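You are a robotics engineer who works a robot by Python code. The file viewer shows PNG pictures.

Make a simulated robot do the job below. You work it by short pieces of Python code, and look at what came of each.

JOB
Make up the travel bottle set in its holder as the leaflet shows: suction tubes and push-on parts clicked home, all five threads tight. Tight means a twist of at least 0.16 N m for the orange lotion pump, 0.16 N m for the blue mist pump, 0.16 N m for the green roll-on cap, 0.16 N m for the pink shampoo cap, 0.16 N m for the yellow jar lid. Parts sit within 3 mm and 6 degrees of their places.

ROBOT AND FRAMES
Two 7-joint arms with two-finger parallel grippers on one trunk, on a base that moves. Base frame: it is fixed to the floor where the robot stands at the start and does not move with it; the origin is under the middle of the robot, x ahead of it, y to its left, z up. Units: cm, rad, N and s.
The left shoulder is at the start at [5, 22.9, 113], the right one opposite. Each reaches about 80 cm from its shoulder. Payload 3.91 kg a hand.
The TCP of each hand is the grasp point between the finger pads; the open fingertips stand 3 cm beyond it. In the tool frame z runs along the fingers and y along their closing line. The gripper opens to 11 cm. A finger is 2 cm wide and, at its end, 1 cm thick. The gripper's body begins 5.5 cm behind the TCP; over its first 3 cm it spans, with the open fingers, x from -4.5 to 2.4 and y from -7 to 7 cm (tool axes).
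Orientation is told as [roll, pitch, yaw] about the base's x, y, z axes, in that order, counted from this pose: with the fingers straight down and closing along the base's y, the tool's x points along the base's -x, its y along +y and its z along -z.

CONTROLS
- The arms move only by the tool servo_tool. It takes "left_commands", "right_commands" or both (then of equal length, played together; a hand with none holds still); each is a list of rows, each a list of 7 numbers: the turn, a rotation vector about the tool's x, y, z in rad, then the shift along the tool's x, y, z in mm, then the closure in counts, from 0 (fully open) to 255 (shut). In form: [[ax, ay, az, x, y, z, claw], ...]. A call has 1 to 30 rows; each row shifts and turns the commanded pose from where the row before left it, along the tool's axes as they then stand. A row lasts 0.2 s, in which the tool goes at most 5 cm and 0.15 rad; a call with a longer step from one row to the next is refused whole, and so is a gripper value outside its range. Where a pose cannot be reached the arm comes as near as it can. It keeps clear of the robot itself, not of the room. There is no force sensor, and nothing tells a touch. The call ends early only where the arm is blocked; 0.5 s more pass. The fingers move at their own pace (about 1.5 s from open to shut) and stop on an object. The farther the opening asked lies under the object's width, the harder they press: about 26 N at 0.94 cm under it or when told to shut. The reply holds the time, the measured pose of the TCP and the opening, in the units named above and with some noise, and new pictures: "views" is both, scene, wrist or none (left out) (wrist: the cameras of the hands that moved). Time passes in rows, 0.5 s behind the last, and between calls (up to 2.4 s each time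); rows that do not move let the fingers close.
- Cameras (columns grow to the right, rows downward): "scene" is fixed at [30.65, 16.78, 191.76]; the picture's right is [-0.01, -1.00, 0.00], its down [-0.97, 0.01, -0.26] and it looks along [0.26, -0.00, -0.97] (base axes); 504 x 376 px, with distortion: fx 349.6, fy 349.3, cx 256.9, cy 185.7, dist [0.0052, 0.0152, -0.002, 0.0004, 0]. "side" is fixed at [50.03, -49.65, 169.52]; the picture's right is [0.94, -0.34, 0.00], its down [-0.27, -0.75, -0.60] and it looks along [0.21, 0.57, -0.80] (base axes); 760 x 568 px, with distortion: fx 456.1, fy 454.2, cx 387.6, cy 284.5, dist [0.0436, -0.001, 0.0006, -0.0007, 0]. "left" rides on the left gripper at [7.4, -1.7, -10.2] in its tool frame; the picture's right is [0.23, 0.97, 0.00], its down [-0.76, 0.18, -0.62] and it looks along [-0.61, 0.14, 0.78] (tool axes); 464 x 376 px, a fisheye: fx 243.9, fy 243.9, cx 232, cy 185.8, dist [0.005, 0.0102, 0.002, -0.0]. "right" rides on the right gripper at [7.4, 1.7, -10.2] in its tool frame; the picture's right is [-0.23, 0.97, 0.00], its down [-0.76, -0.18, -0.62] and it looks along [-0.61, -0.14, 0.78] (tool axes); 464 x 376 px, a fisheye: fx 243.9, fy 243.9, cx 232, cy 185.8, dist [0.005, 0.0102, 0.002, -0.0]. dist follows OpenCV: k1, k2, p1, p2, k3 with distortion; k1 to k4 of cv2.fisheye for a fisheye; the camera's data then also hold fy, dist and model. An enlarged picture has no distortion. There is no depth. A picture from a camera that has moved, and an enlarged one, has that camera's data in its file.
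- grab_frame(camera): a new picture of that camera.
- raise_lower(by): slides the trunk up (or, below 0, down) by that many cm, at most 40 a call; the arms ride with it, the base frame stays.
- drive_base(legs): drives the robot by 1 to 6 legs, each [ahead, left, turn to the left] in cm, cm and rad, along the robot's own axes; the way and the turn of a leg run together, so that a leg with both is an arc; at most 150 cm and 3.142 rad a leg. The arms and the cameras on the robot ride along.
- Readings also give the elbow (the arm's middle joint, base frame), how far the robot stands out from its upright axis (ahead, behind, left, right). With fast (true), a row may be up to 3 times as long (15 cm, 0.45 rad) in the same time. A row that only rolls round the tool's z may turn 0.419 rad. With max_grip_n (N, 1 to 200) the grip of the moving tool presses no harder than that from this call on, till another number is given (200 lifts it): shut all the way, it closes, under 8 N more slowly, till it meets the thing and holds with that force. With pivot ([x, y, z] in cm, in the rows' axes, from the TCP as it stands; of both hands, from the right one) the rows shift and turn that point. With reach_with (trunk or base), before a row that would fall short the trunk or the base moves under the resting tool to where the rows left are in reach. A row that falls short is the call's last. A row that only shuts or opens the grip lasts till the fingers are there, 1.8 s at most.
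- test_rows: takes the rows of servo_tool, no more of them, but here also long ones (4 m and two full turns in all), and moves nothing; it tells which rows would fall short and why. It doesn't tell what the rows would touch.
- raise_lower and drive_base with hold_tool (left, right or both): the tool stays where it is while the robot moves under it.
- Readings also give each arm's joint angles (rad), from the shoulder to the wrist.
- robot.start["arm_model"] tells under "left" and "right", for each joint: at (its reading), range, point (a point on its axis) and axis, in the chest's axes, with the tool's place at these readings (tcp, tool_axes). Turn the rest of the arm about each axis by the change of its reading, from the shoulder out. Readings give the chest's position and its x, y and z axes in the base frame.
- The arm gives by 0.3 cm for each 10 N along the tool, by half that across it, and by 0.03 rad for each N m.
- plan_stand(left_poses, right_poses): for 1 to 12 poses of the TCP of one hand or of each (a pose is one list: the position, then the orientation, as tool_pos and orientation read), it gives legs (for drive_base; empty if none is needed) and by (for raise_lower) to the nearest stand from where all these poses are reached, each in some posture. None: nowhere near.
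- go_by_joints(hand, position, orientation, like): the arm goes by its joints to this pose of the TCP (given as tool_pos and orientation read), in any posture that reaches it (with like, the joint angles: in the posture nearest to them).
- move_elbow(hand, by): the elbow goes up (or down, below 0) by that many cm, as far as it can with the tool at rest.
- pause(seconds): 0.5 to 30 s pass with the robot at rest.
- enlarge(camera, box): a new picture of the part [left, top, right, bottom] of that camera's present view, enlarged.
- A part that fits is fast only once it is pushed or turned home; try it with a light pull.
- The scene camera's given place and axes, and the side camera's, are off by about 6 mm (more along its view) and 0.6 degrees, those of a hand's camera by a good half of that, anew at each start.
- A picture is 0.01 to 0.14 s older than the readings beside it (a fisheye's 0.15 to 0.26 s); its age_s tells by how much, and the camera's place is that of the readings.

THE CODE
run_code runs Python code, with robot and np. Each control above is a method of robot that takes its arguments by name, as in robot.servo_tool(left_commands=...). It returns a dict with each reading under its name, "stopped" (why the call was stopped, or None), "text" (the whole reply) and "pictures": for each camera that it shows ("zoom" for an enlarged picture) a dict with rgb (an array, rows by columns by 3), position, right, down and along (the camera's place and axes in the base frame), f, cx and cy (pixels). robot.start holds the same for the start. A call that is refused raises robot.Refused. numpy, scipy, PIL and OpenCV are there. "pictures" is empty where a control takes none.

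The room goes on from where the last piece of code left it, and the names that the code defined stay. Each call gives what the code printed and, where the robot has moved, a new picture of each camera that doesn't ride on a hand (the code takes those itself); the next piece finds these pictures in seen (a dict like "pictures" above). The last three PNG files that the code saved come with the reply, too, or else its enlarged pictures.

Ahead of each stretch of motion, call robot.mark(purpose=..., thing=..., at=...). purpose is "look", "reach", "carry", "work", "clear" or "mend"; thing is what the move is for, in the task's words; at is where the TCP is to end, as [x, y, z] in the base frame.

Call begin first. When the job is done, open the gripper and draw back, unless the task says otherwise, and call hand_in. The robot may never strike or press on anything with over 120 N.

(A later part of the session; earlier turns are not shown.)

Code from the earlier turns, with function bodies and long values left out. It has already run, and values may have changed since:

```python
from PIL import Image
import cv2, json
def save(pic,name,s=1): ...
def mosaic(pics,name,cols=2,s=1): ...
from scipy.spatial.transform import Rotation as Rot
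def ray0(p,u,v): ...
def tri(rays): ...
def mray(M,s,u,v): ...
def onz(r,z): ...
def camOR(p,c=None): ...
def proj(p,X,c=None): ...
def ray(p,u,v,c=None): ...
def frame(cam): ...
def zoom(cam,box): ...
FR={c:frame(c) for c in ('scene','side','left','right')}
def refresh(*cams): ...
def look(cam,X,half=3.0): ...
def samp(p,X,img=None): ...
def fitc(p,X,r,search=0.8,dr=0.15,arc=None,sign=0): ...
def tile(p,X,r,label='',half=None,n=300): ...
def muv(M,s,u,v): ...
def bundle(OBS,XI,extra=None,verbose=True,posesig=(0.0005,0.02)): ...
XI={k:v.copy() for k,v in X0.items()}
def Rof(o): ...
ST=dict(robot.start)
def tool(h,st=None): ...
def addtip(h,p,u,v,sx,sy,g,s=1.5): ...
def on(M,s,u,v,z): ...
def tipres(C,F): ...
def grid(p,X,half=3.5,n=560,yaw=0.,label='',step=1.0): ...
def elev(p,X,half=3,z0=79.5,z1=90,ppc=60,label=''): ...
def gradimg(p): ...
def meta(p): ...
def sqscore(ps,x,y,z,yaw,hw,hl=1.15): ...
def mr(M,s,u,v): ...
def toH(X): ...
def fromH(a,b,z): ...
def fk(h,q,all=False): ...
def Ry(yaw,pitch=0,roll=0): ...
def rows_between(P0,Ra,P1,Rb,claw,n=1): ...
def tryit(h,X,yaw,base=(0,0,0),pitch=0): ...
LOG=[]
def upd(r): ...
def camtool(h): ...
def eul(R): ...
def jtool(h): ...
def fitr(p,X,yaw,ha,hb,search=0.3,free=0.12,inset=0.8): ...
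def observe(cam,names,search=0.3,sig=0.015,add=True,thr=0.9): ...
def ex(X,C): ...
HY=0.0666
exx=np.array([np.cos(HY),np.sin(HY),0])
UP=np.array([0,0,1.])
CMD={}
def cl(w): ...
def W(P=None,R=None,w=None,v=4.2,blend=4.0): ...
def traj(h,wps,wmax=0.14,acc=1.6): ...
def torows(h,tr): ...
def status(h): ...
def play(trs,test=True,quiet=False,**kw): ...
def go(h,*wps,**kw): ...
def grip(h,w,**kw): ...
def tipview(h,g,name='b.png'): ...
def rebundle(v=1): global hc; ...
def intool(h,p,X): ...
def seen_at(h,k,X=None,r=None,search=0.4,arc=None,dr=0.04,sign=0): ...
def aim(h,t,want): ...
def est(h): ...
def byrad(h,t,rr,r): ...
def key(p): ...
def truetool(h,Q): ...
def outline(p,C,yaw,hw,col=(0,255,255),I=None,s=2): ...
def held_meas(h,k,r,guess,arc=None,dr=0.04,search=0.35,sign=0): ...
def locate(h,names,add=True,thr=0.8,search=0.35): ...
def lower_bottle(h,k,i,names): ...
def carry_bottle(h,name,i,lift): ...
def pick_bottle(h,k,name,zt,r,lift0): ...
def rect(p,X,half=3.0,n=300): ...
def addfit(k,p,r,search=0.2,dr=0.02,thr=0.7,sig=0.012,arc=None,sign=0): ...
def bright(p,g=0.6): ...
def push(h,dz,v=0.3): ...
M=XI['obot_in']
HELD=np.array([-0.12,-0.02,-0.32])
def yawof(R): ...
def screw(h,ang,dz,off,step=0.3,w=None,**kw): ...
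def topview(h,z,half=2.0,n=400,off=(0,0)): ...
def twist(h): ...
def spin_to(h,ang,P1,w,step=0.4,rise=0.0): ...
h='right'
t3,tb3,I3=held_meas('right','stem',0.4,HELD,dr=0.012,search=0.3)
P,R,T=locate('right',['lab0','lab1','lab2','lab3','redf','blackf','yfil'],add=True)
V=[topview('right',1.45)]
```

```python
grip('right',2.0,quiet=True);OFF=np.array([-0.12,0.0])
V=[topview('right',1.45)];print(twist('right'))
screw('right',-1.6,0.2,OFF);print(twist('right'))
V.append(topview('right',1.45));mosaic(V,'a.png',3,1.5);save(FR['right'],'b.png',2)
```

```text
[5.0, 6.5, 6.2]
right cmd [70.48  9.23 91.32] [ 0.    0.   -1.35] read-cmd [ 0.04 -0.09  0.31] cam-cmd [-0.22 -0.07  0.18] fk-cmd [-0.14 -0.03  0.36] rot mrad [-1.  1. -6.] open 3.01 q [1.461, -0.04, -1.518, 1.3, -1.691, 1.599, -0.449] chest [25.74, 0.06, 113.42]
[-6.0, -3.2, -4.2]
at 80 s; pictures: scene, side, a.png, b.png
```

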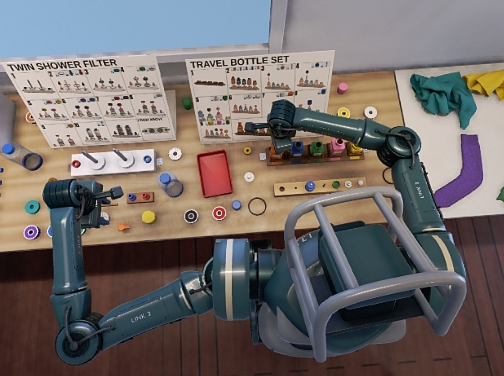

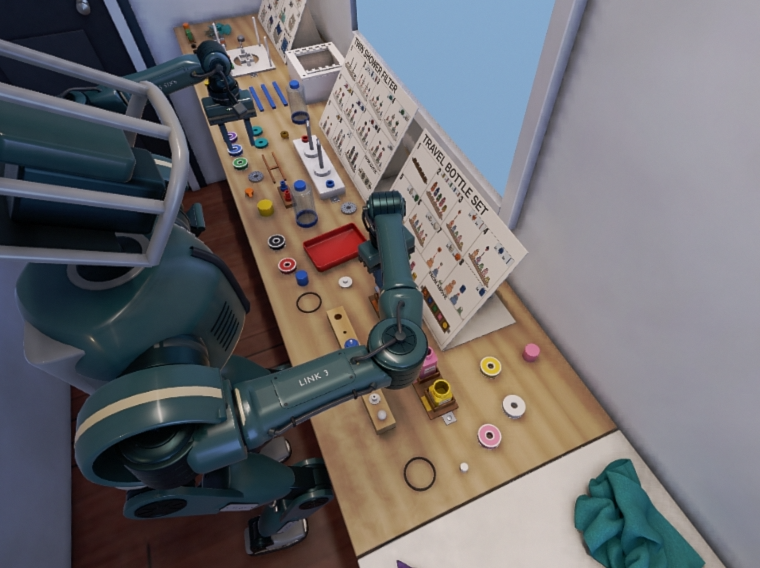

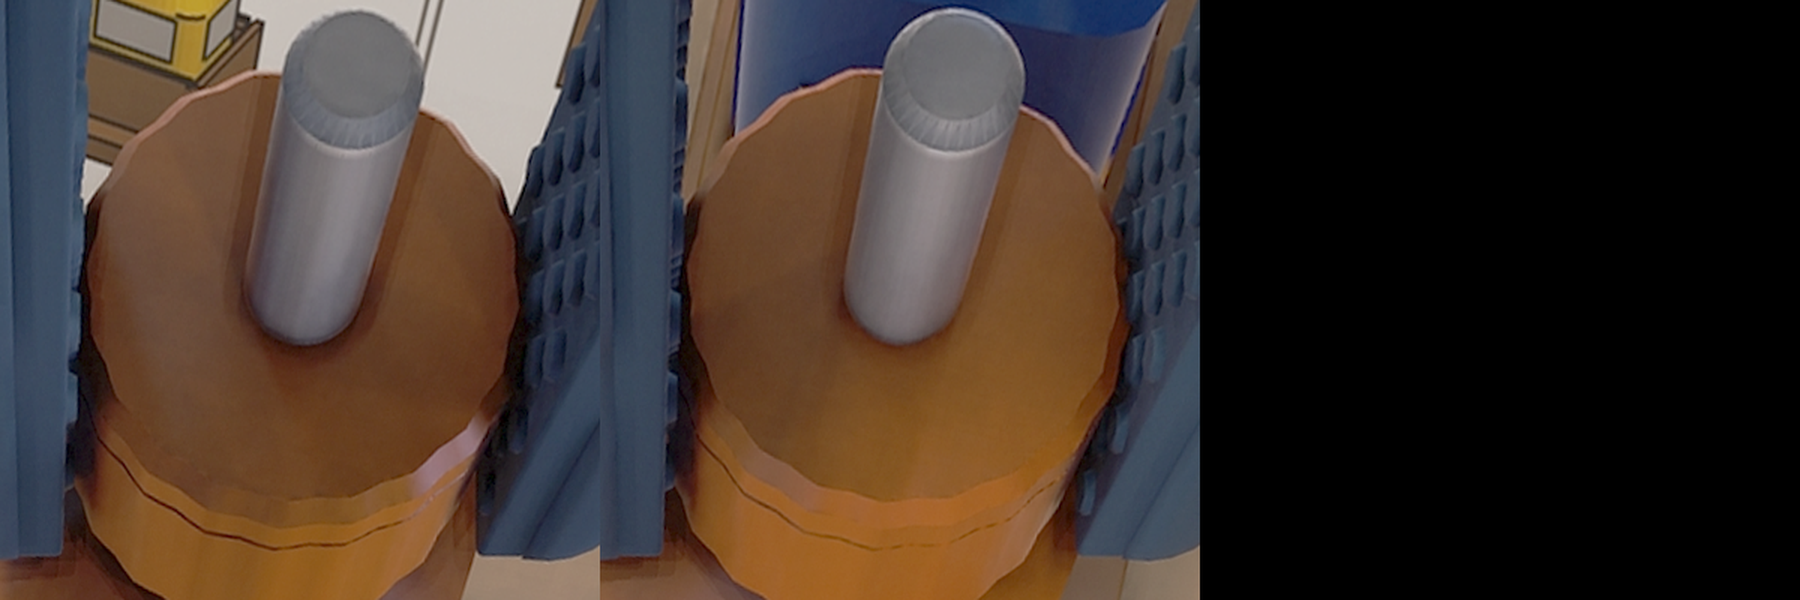

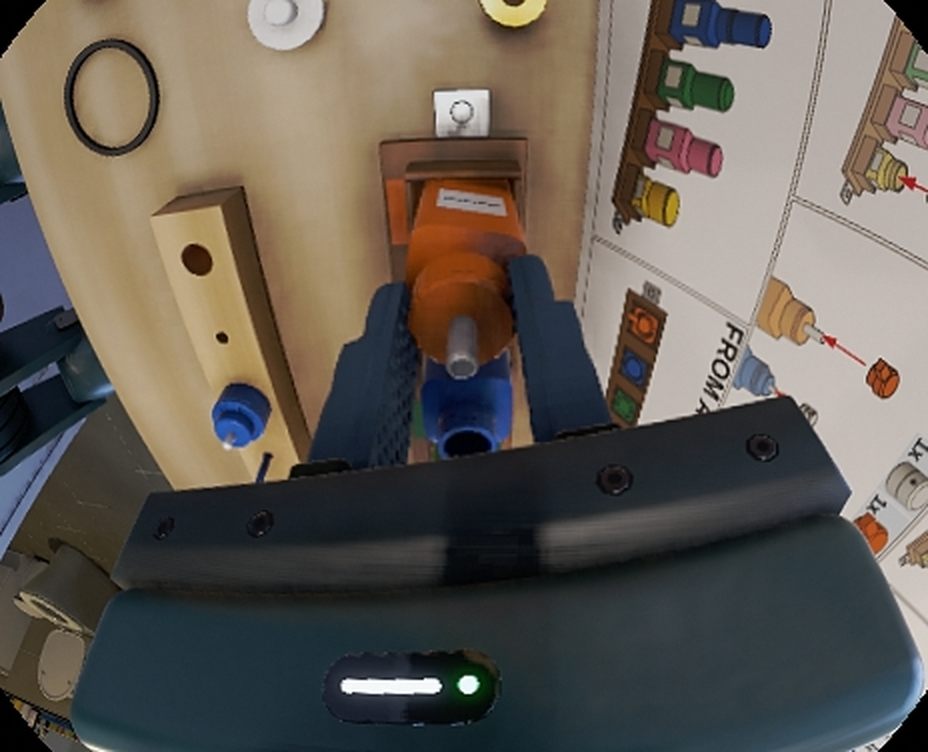

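```python
P,R,T=locate('right',['lab0','lab1','btube'],add=False);print('mouth in tool',R.T@(M-P))
print(est('right')[0])
p=look('right',M-[0,0,2],3.2)
G=[bright(grid(p,M-[0,0,1.94],3,601,HY,'shoulder')),bright(grid(p,XI['soc0'],4,601,HY,'rim'))]
mosaic(G+[cv2.resize(bright(p),(601,601))],'a.png',3)
for l in LOG[-9:]: print(l['time'],l['cmd']['right'][0],l['right_tool_pos'],l['cam']['right'][0],l['chest position'])
mosaic([zoom('side',(395,215,470,272)),zoom('scene',(228,108,284,150))],'b.png',2,1.2)
```

```text
located by ['btube'] res [0.3] true-cmd [-0.351 -0.009  0.165] est-cmd [-0.115 -0.056  0.304] rot [-0.2  3.3 -3.8]
mouth in tool [-0.235  0.19   2.22 ]
[70.365  9.171 91.624]
66.3 [70.352  8.944 95.1  ] [70.41, 8.88, 95.15] [70.216  9.034 95.219] [25.83, -0.05, 113.04]
67.8 [70.31   8.885 91.6  ] [70.28, 8.8, 91.9] [70.354  8.772 91.769] [25.78, -0.05, 113.06]
70.4 [70.469  9.069 91.35 ] [70.35, 9.07, 91.76] [70.395  9.009 91.634] [25.79, -0.06, 113.04]
72.2 [70.483  8.886 91.25 ] [70.43, 8.96, 91.77] [70.351  8.895 91.595] [25.72, -0.04, 112.98]
73.6 [70.372  8.852 91.23 ] [70.29, 8.82, 91.68] [70.447  8.92  91.606] [25.73, -0.04, 112.98]
74.7 [70.372  8.852 91.48 ] [70.29, 8.88, 91.57] [70.397  8.831 91.538] [25.77, -0.04, 112.98]
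77.9 [70.39  9.08 91.52] [70.37, 9.03, 91.7] [70.3    8.991 91.613] [25.78, 0.04, 112.88]
78.7 [70.39  9.08 91.52] [70.38, 9.02, 91.71] [70.312  8.99  91.614] [25.78, 0.04, 112.88]
80.5 [70.48   9.227 91.32 ] [70.52, 9.14, 91.63] [70.257  9.153 91.504] [25.74, 0.06, 113.42]
at 80 s; pictures: a.png, b.png
```

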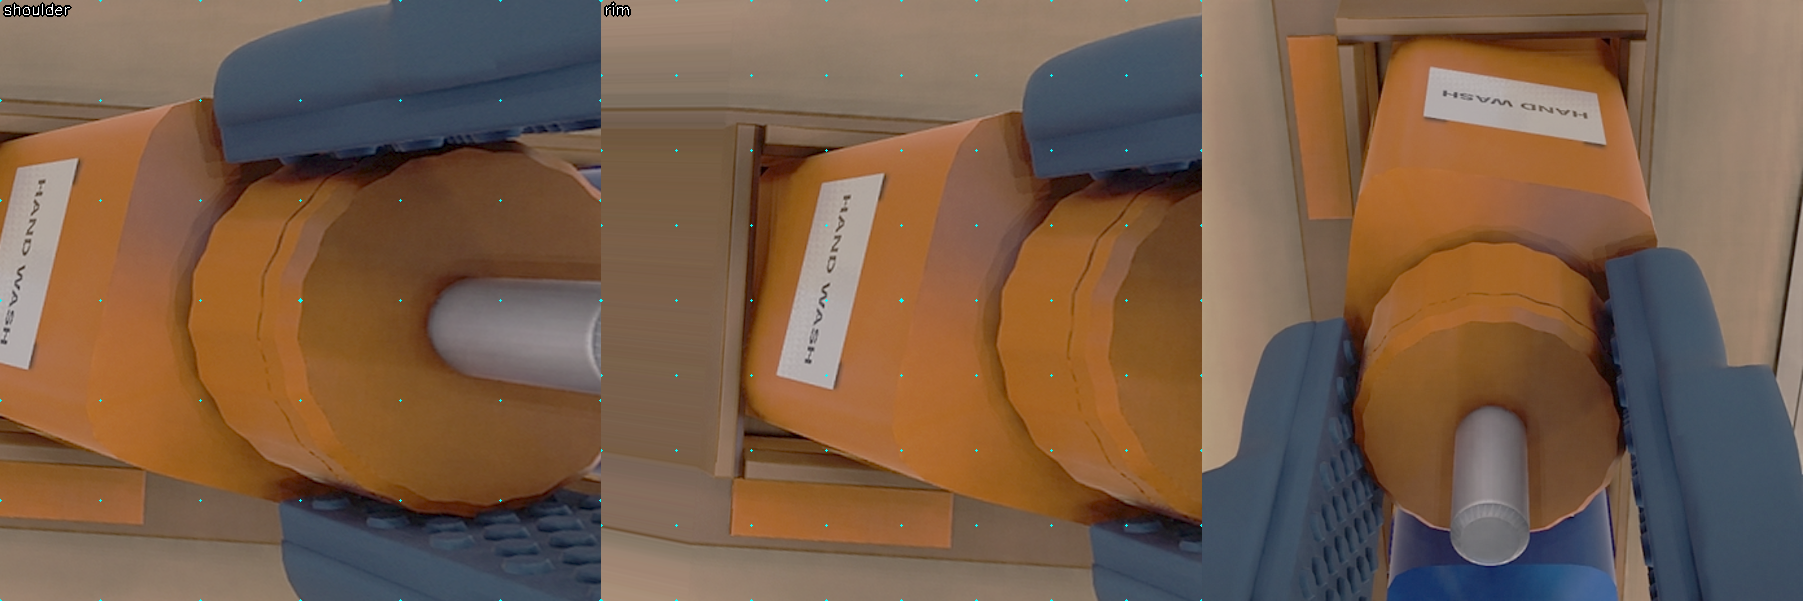

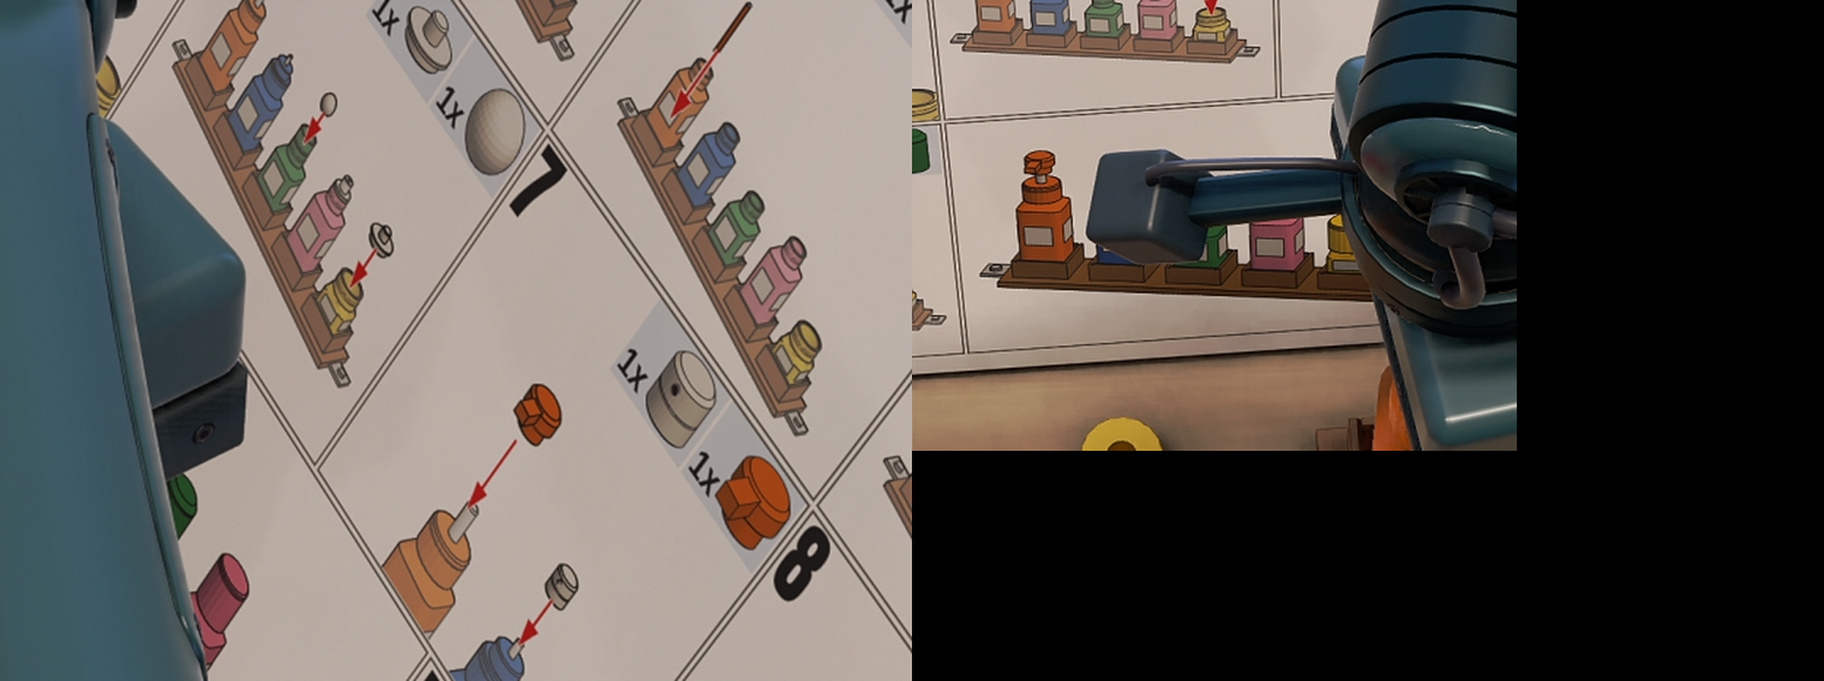

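```python
print(FR['right']['age_s'],p['age_s'])
G=[]
for c,X in (('side',XI['soc4']),('side',XI['rbolt']),('scene',XI['lbolt']),('scene',XI['soc2']),('side',XI['lbolt'])):
    pp=look(c,X,4.5);G.append(grid(pp,X,4,401,HY,c))
pp=look('right',XI['lbolt'],4);G.append(bright(grid(pp,XI['lbolt'],4,401,HY,'right')))
mosaic(G,'a.png',3,1.4)
mosaic([look('side',XI['soc2'],16),look('scene',XI['soc2']-exx*5,20)],'b.png',2,1.2)
```

```text
0.205 0.205
at 80 s; pictures: a.png, b.png
```

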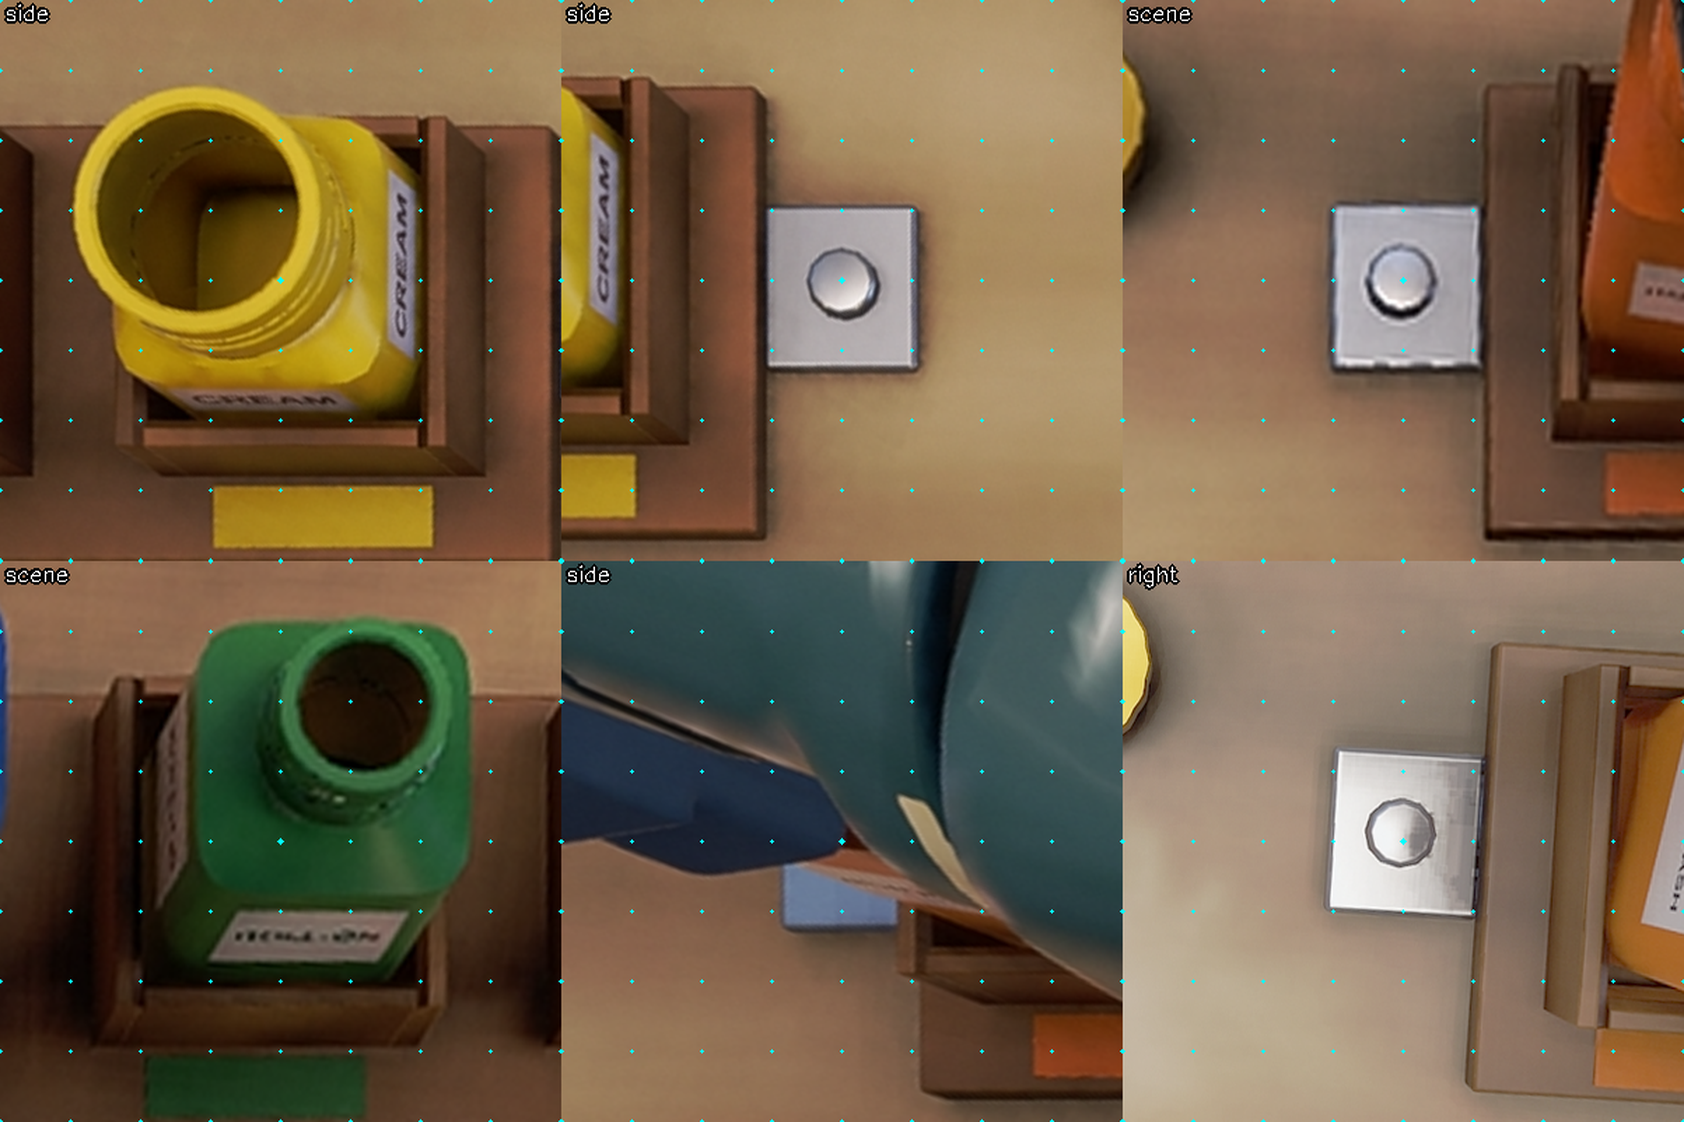

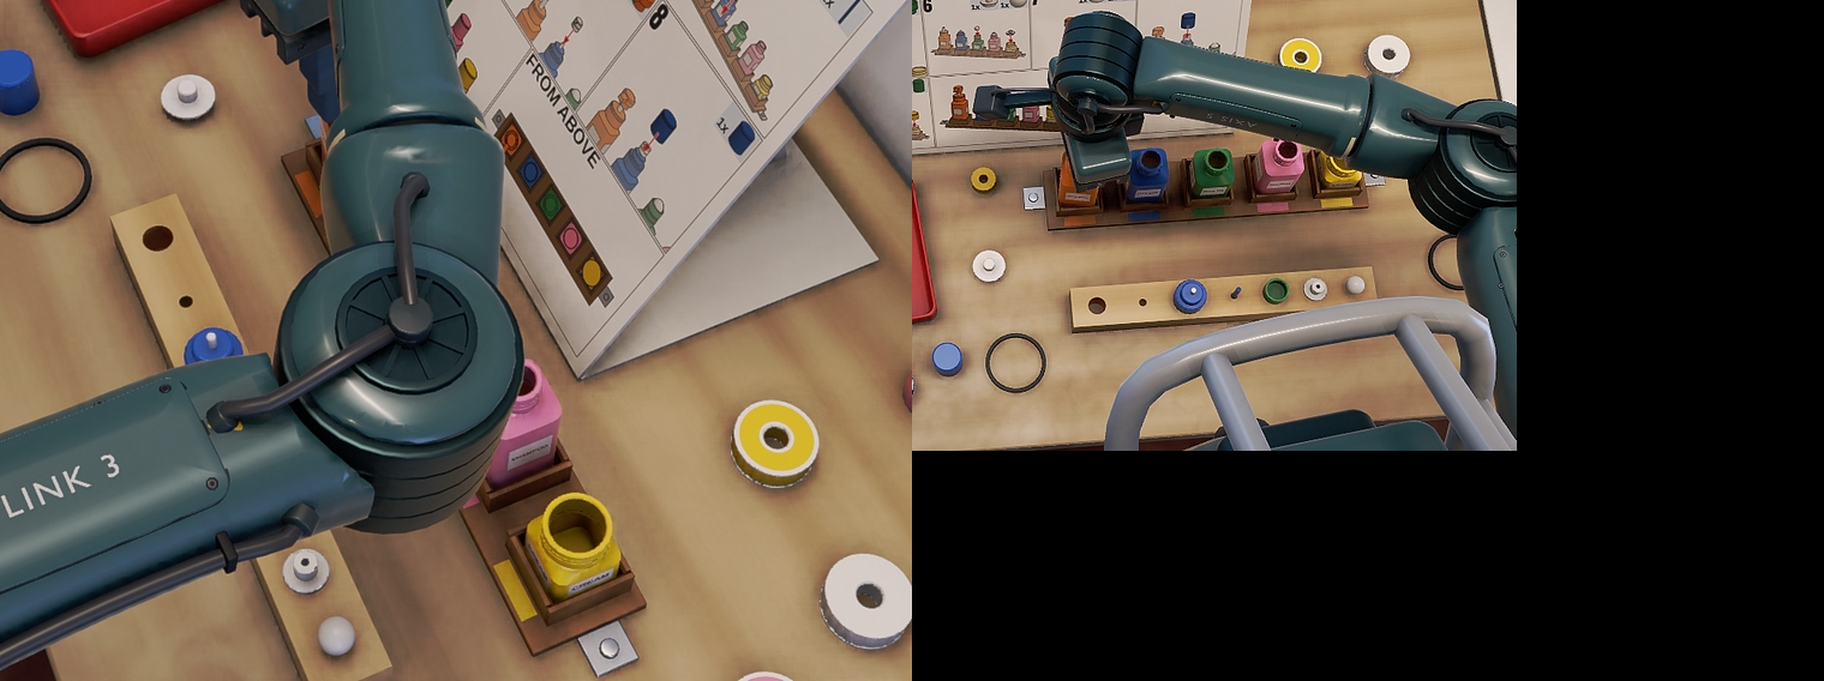

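```python
def settle(t=0.5):
    r=robot.pause(seconds=t);upd(r);refresh('left','right')
settle();status('right');print(twist('right'))
P,R,T=locate('right',['lab0','btube'],add=False);print('mouth in tool',R.T@(M-P))
p=look('right',M-[0,0,3],4)
G=[bright(grid(p,M-[0,0,1.94],3,601,HY,'shoulder')),bright(grid(p,XI['soc0'],4,601,HY,'rim'))]
mosaic(G+[topview('right',1.45,n=601)],'a.png',3)
pp=look('scene',XI['soc0'],3);Image.fromarray(grid(pp,XI['soc0'],4,601,HY)).save('b.png')
```

```text
right cmd [70.48  9.23 91.32] [ 0.    0.   -1.35] read-cmd [ 0.04 -0.09  0.31] cam-cmd [-0.22 -0.07  0.18] fk-cmd [-0.14 -0.03  0.36] rot mrad [-1.  1. -6.] open 3.01 q [1.461, -0.04, -1.518, 1.3, -1.691, 1.599, -0.449] chest [25.74, 0.06, 113.42]
[-6.0, -3.8, -4.1]
located by [] res [] true-cmd [-0.216 -0.069  0.18 ] est-cmd [-0.114 -0.053  0.303] rot [ 0.   2.9 -3.8]
mouth in tool [-0.147  0.07   2.235]
at 81 s; pictures: scene, side, a.png, b.png
```

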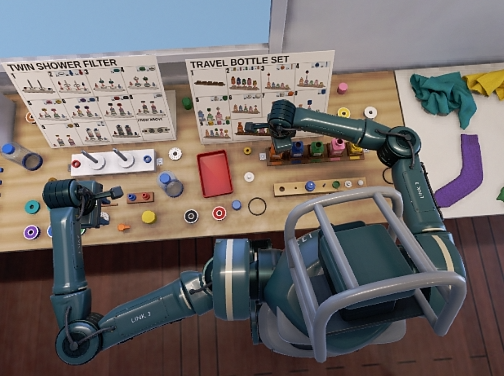

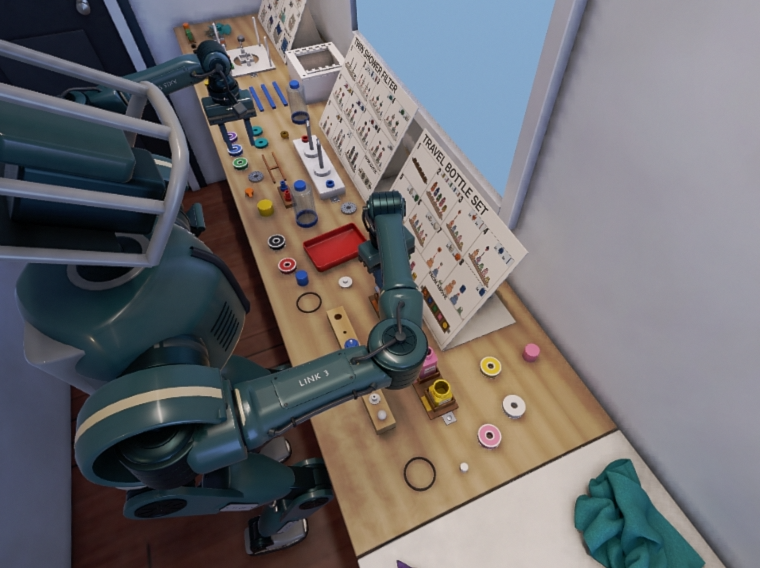

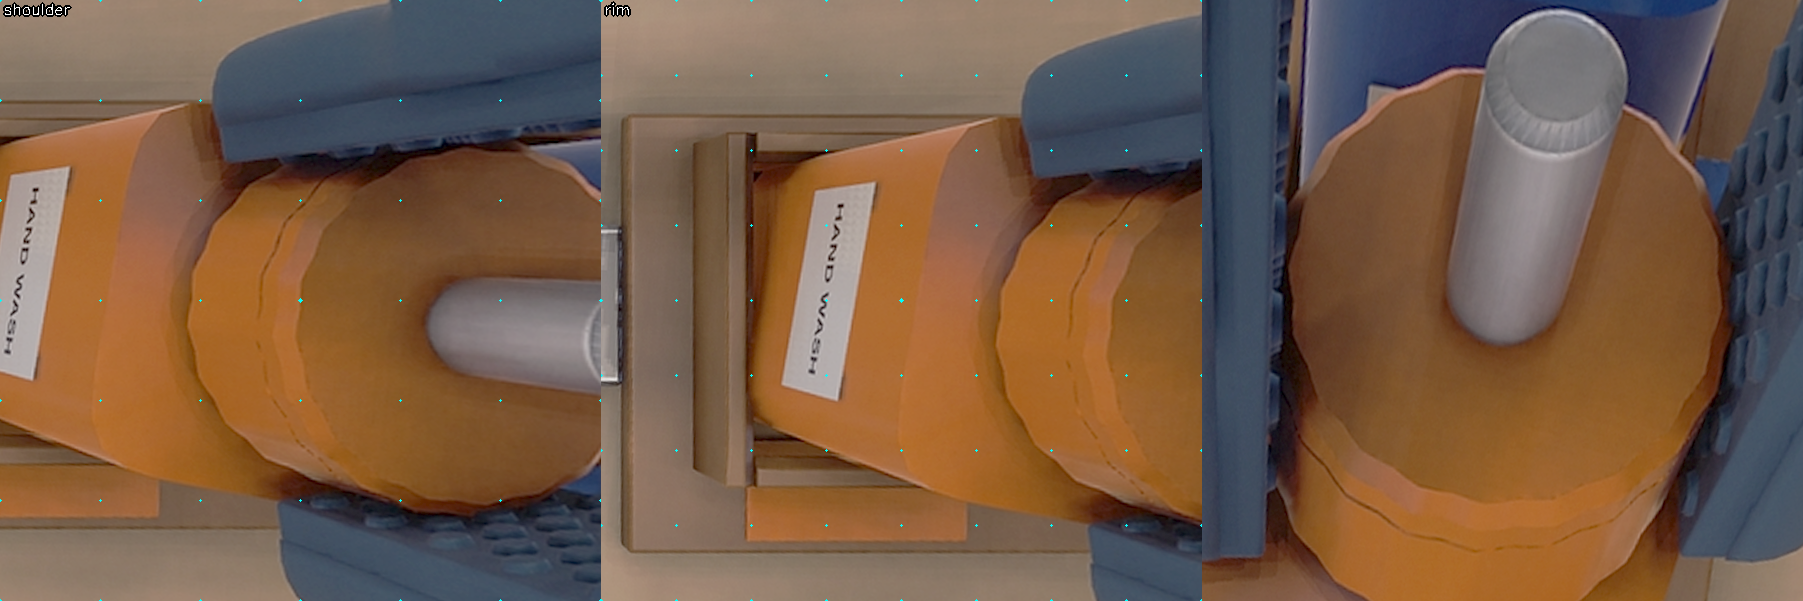

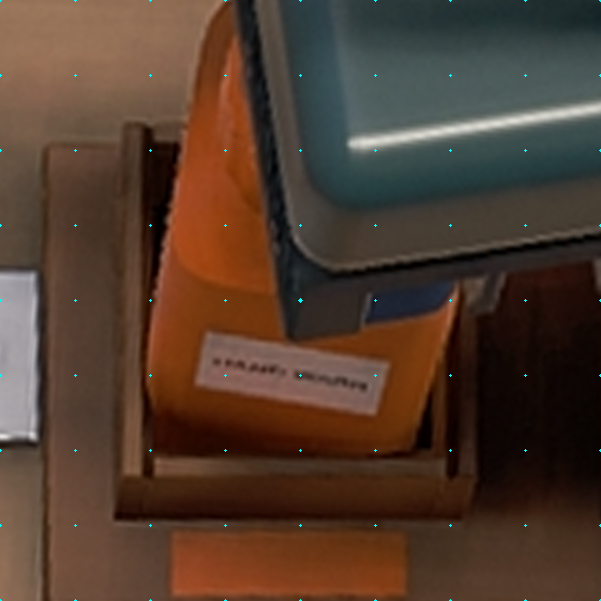

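```python
def screw(h,ang,dz,off,step=0.33,w=None,rest=1,**kw):
    P0,Ra,w0=CMD[h];off=np.array([off[0],off[1],0.]);C=P0+Ra@off;n=max(1,int(np.ceil(abs(ang)/step))+ (1 if abs(ang)>2*step else 0))
    s=np.ones(n)
    if n>3: s[0]=s[-1]=0.5
    s=np.cumsum(s)/s.sum();tr=[]
    for f in list(s)+[1.]*rest:
        R=Rot.from_rotvec([0,0,ang*f]).as_matrix()@Ra;tr.append((C-R@off-UP*dz*f,R,w0 if w is None else w))
    return play({h:tr},**kw)
screw('right',-1.6,0.15,OFF);print(twist('right'))
V.append(topview('right',1.45));mosaic(V,'a.png',3,1.5)
p=look('right',M-[0,0,3],4)
mosaic([bright(grid(p,M-[0,0,1.94],3,601,HY,'shoulder')),bright(grid(p,XI['soc0'],4,601,HY,'rim'))],'b.png',2)
```

```text
right cmd [70.62  9.13 91.17] [ 0.    0.   -2.95] read-cmd [-0.2  -0.    0.36] cam-cmd [-0.13 -0.08  0.24] fk-cmd [-0.11  0.02  0.46] rot mrad [-1.  4.  0.] open 3.01 q [1.426, -0.042, -1.473, 1.293, -1.735, 1.632, 1.136] chest [25.73, 0.07, 113.42]
[0.0, 0.2, -1.5]
at 82 s; pictures: scene, side, a.png, b.png
```

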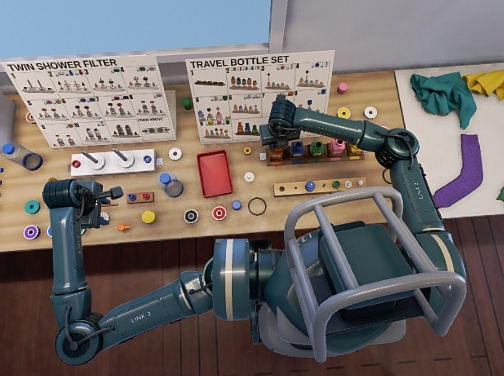

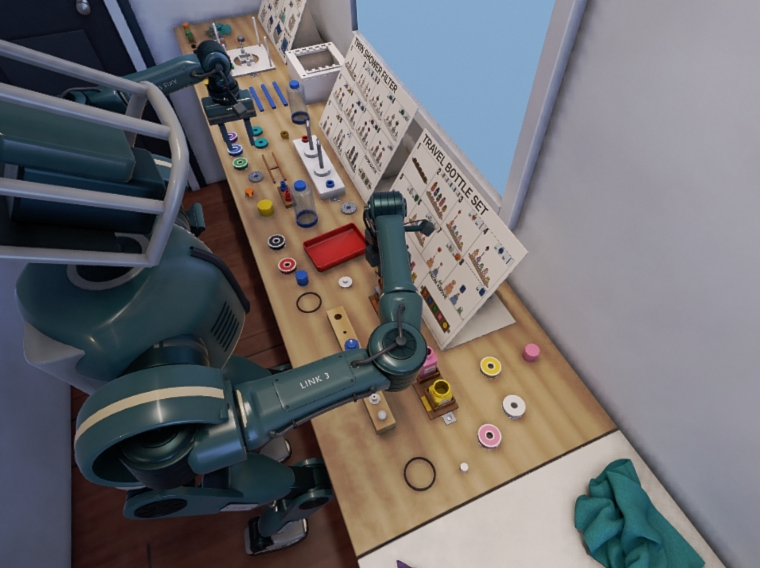

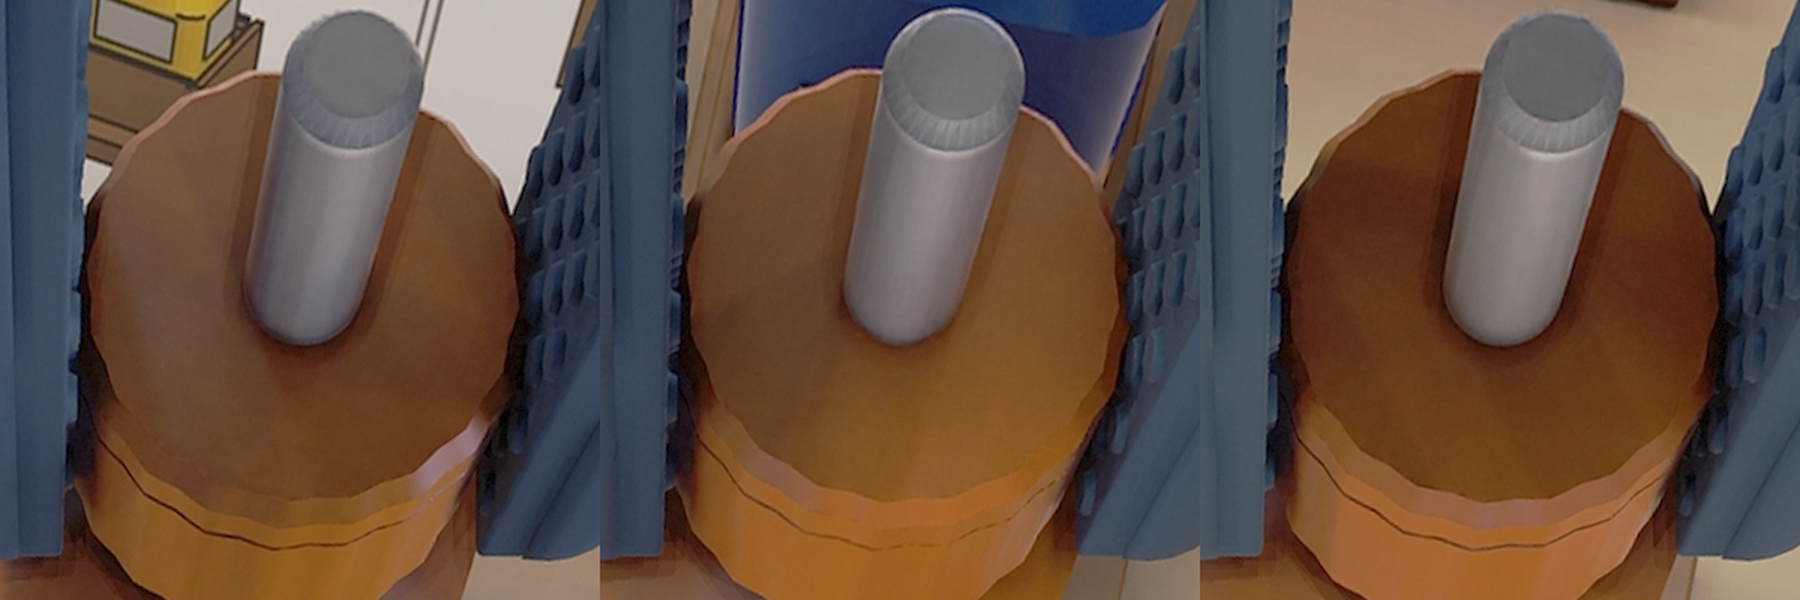

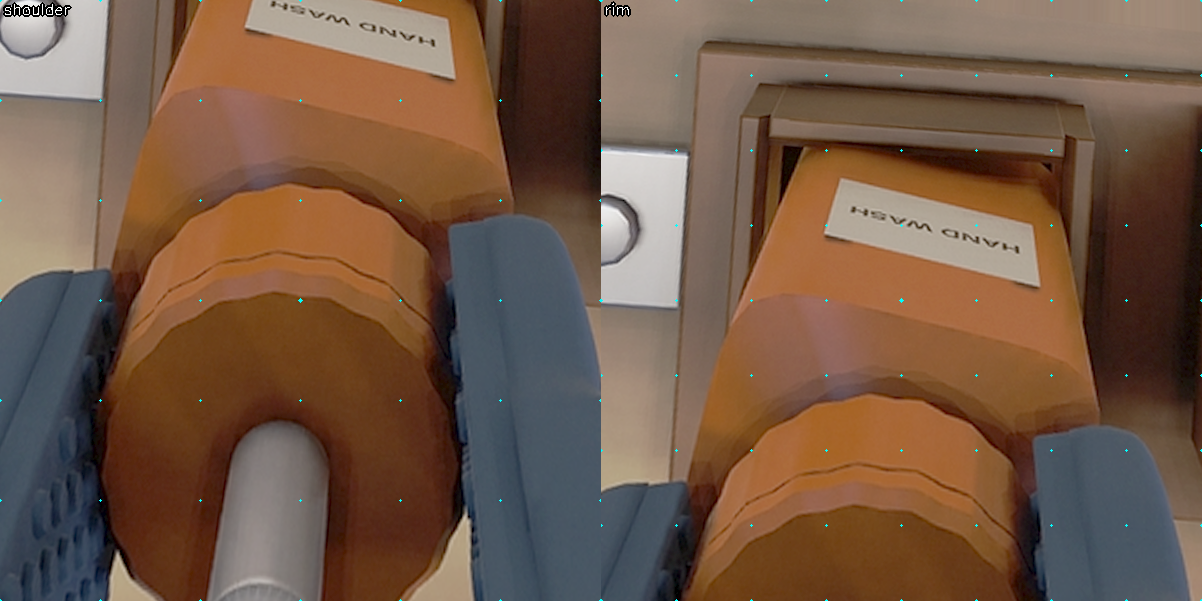

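```python
print([l['time'] for l in LOG[-4:]])
settle();status('right');print(twist('right'))
V.append(topview('right',1.45));mosaic(V[1:],'a.png',3,1.5)
p=look('right',M-[0,0,3],4)
mosaic([bright(grid(p,M-[0,0,1.94],3,601,HY,'shoulder')),bright(grid(p,XI['soc0'],4,601,HY,'rim'))],'b.png',2)
```

```text
[78.7, 80.5, 81.0, 82.5]
right cmd [70.62  9.13 91.17] [ 0.    0.   -2.95] read-cmd [-0.19 -0.    0.36] cam-cmd [-0.13 -0.08  0.24] fk-cmd [-0.18  0.1   0.46] rot mrad [-1.  6.  0.] open 3.01 q [1.426, -0.044, -1.473, 1.293, -1.735, 1.632, 1.138] chest [25.73, 0.07, 113.42]
[0.0, -0.6, -1.6]
at 83 s; pictures: scene, side, a.png, b.png
```

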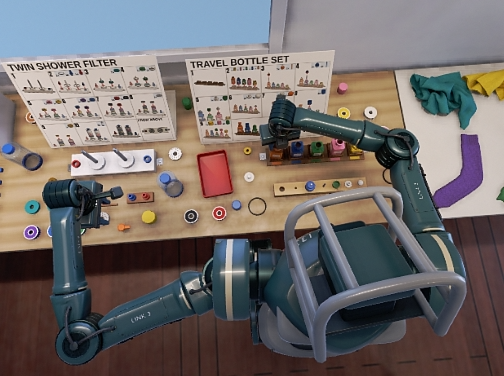

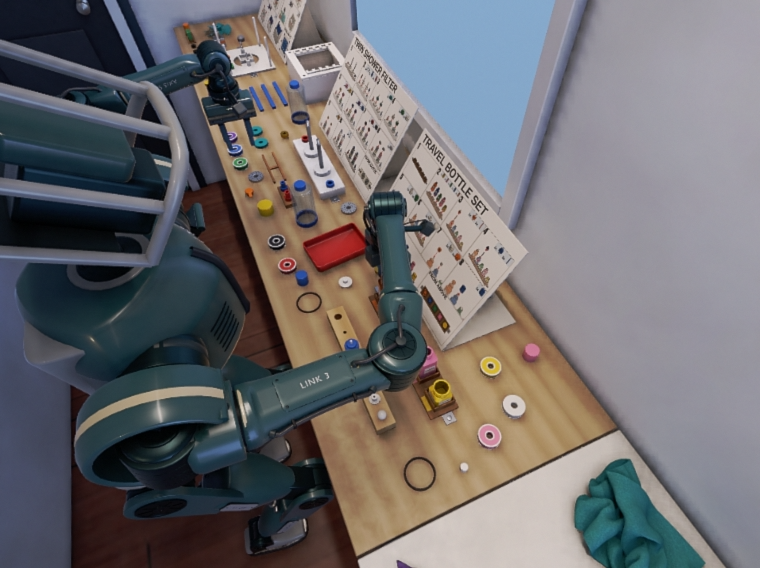

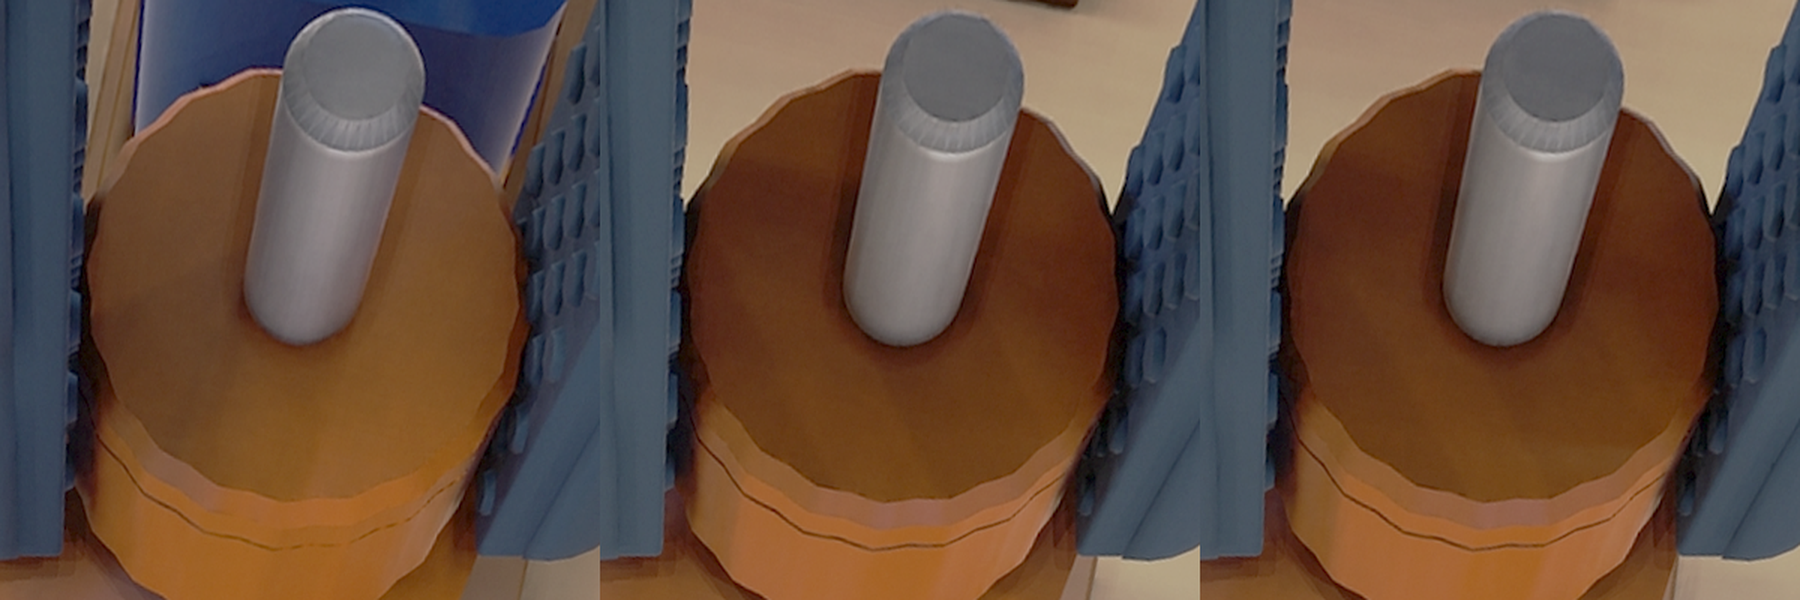

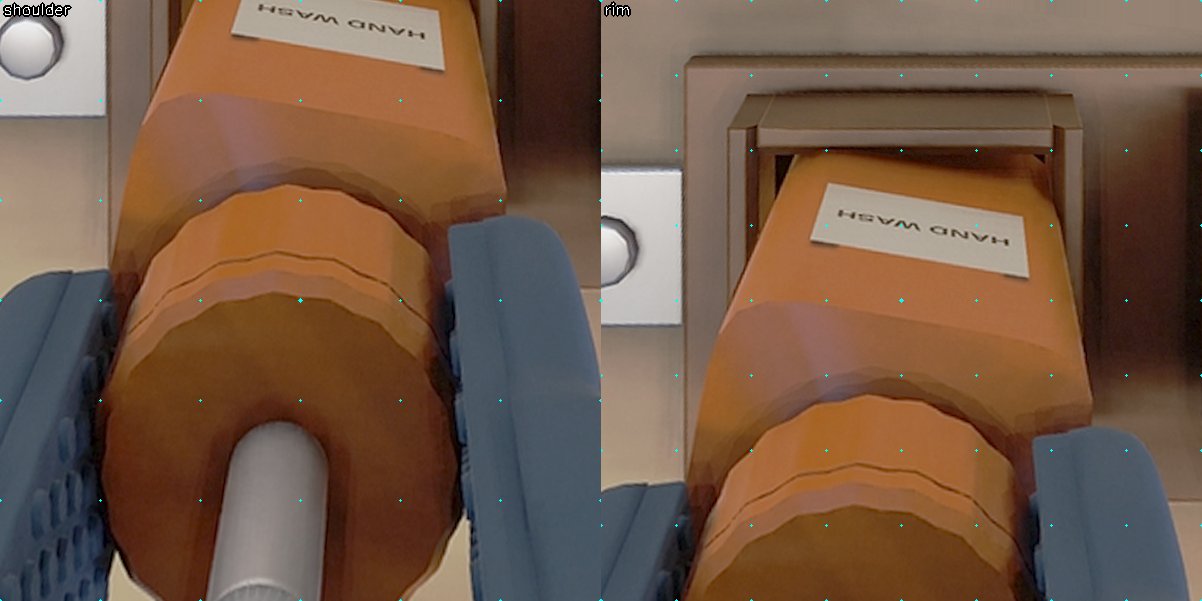

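```python
def screw(h,ang,dz,off,step=0.36,w=None,**kw):
    P0,Ra,w0=CMD[h];off=np.array([off[0],off[1],0.]);C=P0+Ra@off;n=max(1,int(np.ceil(abs(ang)/step)))
    s=np.array([0.5]+[1.]*max(0,n-1)+[0.55,0.2,0.04]);s=np.cumsum(s)/s.sum();tr=[]
    for f in s:
        R=Rot.from_rotvec([0,0,ang*f]).as_matrix()@Ra;tr.append((C-R@off-UP*dz*f,R,w0 if w is None else w))
    return play({h:tr},**kw)
screw('right',-1.78,0.12,OFF);print(twist('right'))
V.append(topview('right',1.45));mosaic(V[-3:],'a.png',3,1.5)
p=look('right',M-[0,0,3],4)
mosaic([bright(grid(p,M-[0,0,1.94],3,601,HY,'shoulder')),bright(grid(p,XI['soc0'],4,601,HY,'rim'))],'b.png',2)
```

```text
right cmd [70.5   8.99 91.05] [0.    0.    1.553] read-cmd [-0.1   0.05  0.41] cam-cmd [-0.08 -0.04  0.23] fk-cmd [-0.15  0.03  0.28] rot mrad [-1. -3. -2.] open 3.01 q [1.354, -0.045, -1.377, 1.311, -1.836, 1.707, 2.909] chest [25.74, 0.09, 113.02]
[-2.2, -2.9, -1.1]
at 85 s; pictures: scene, side, a.png, b.png
```

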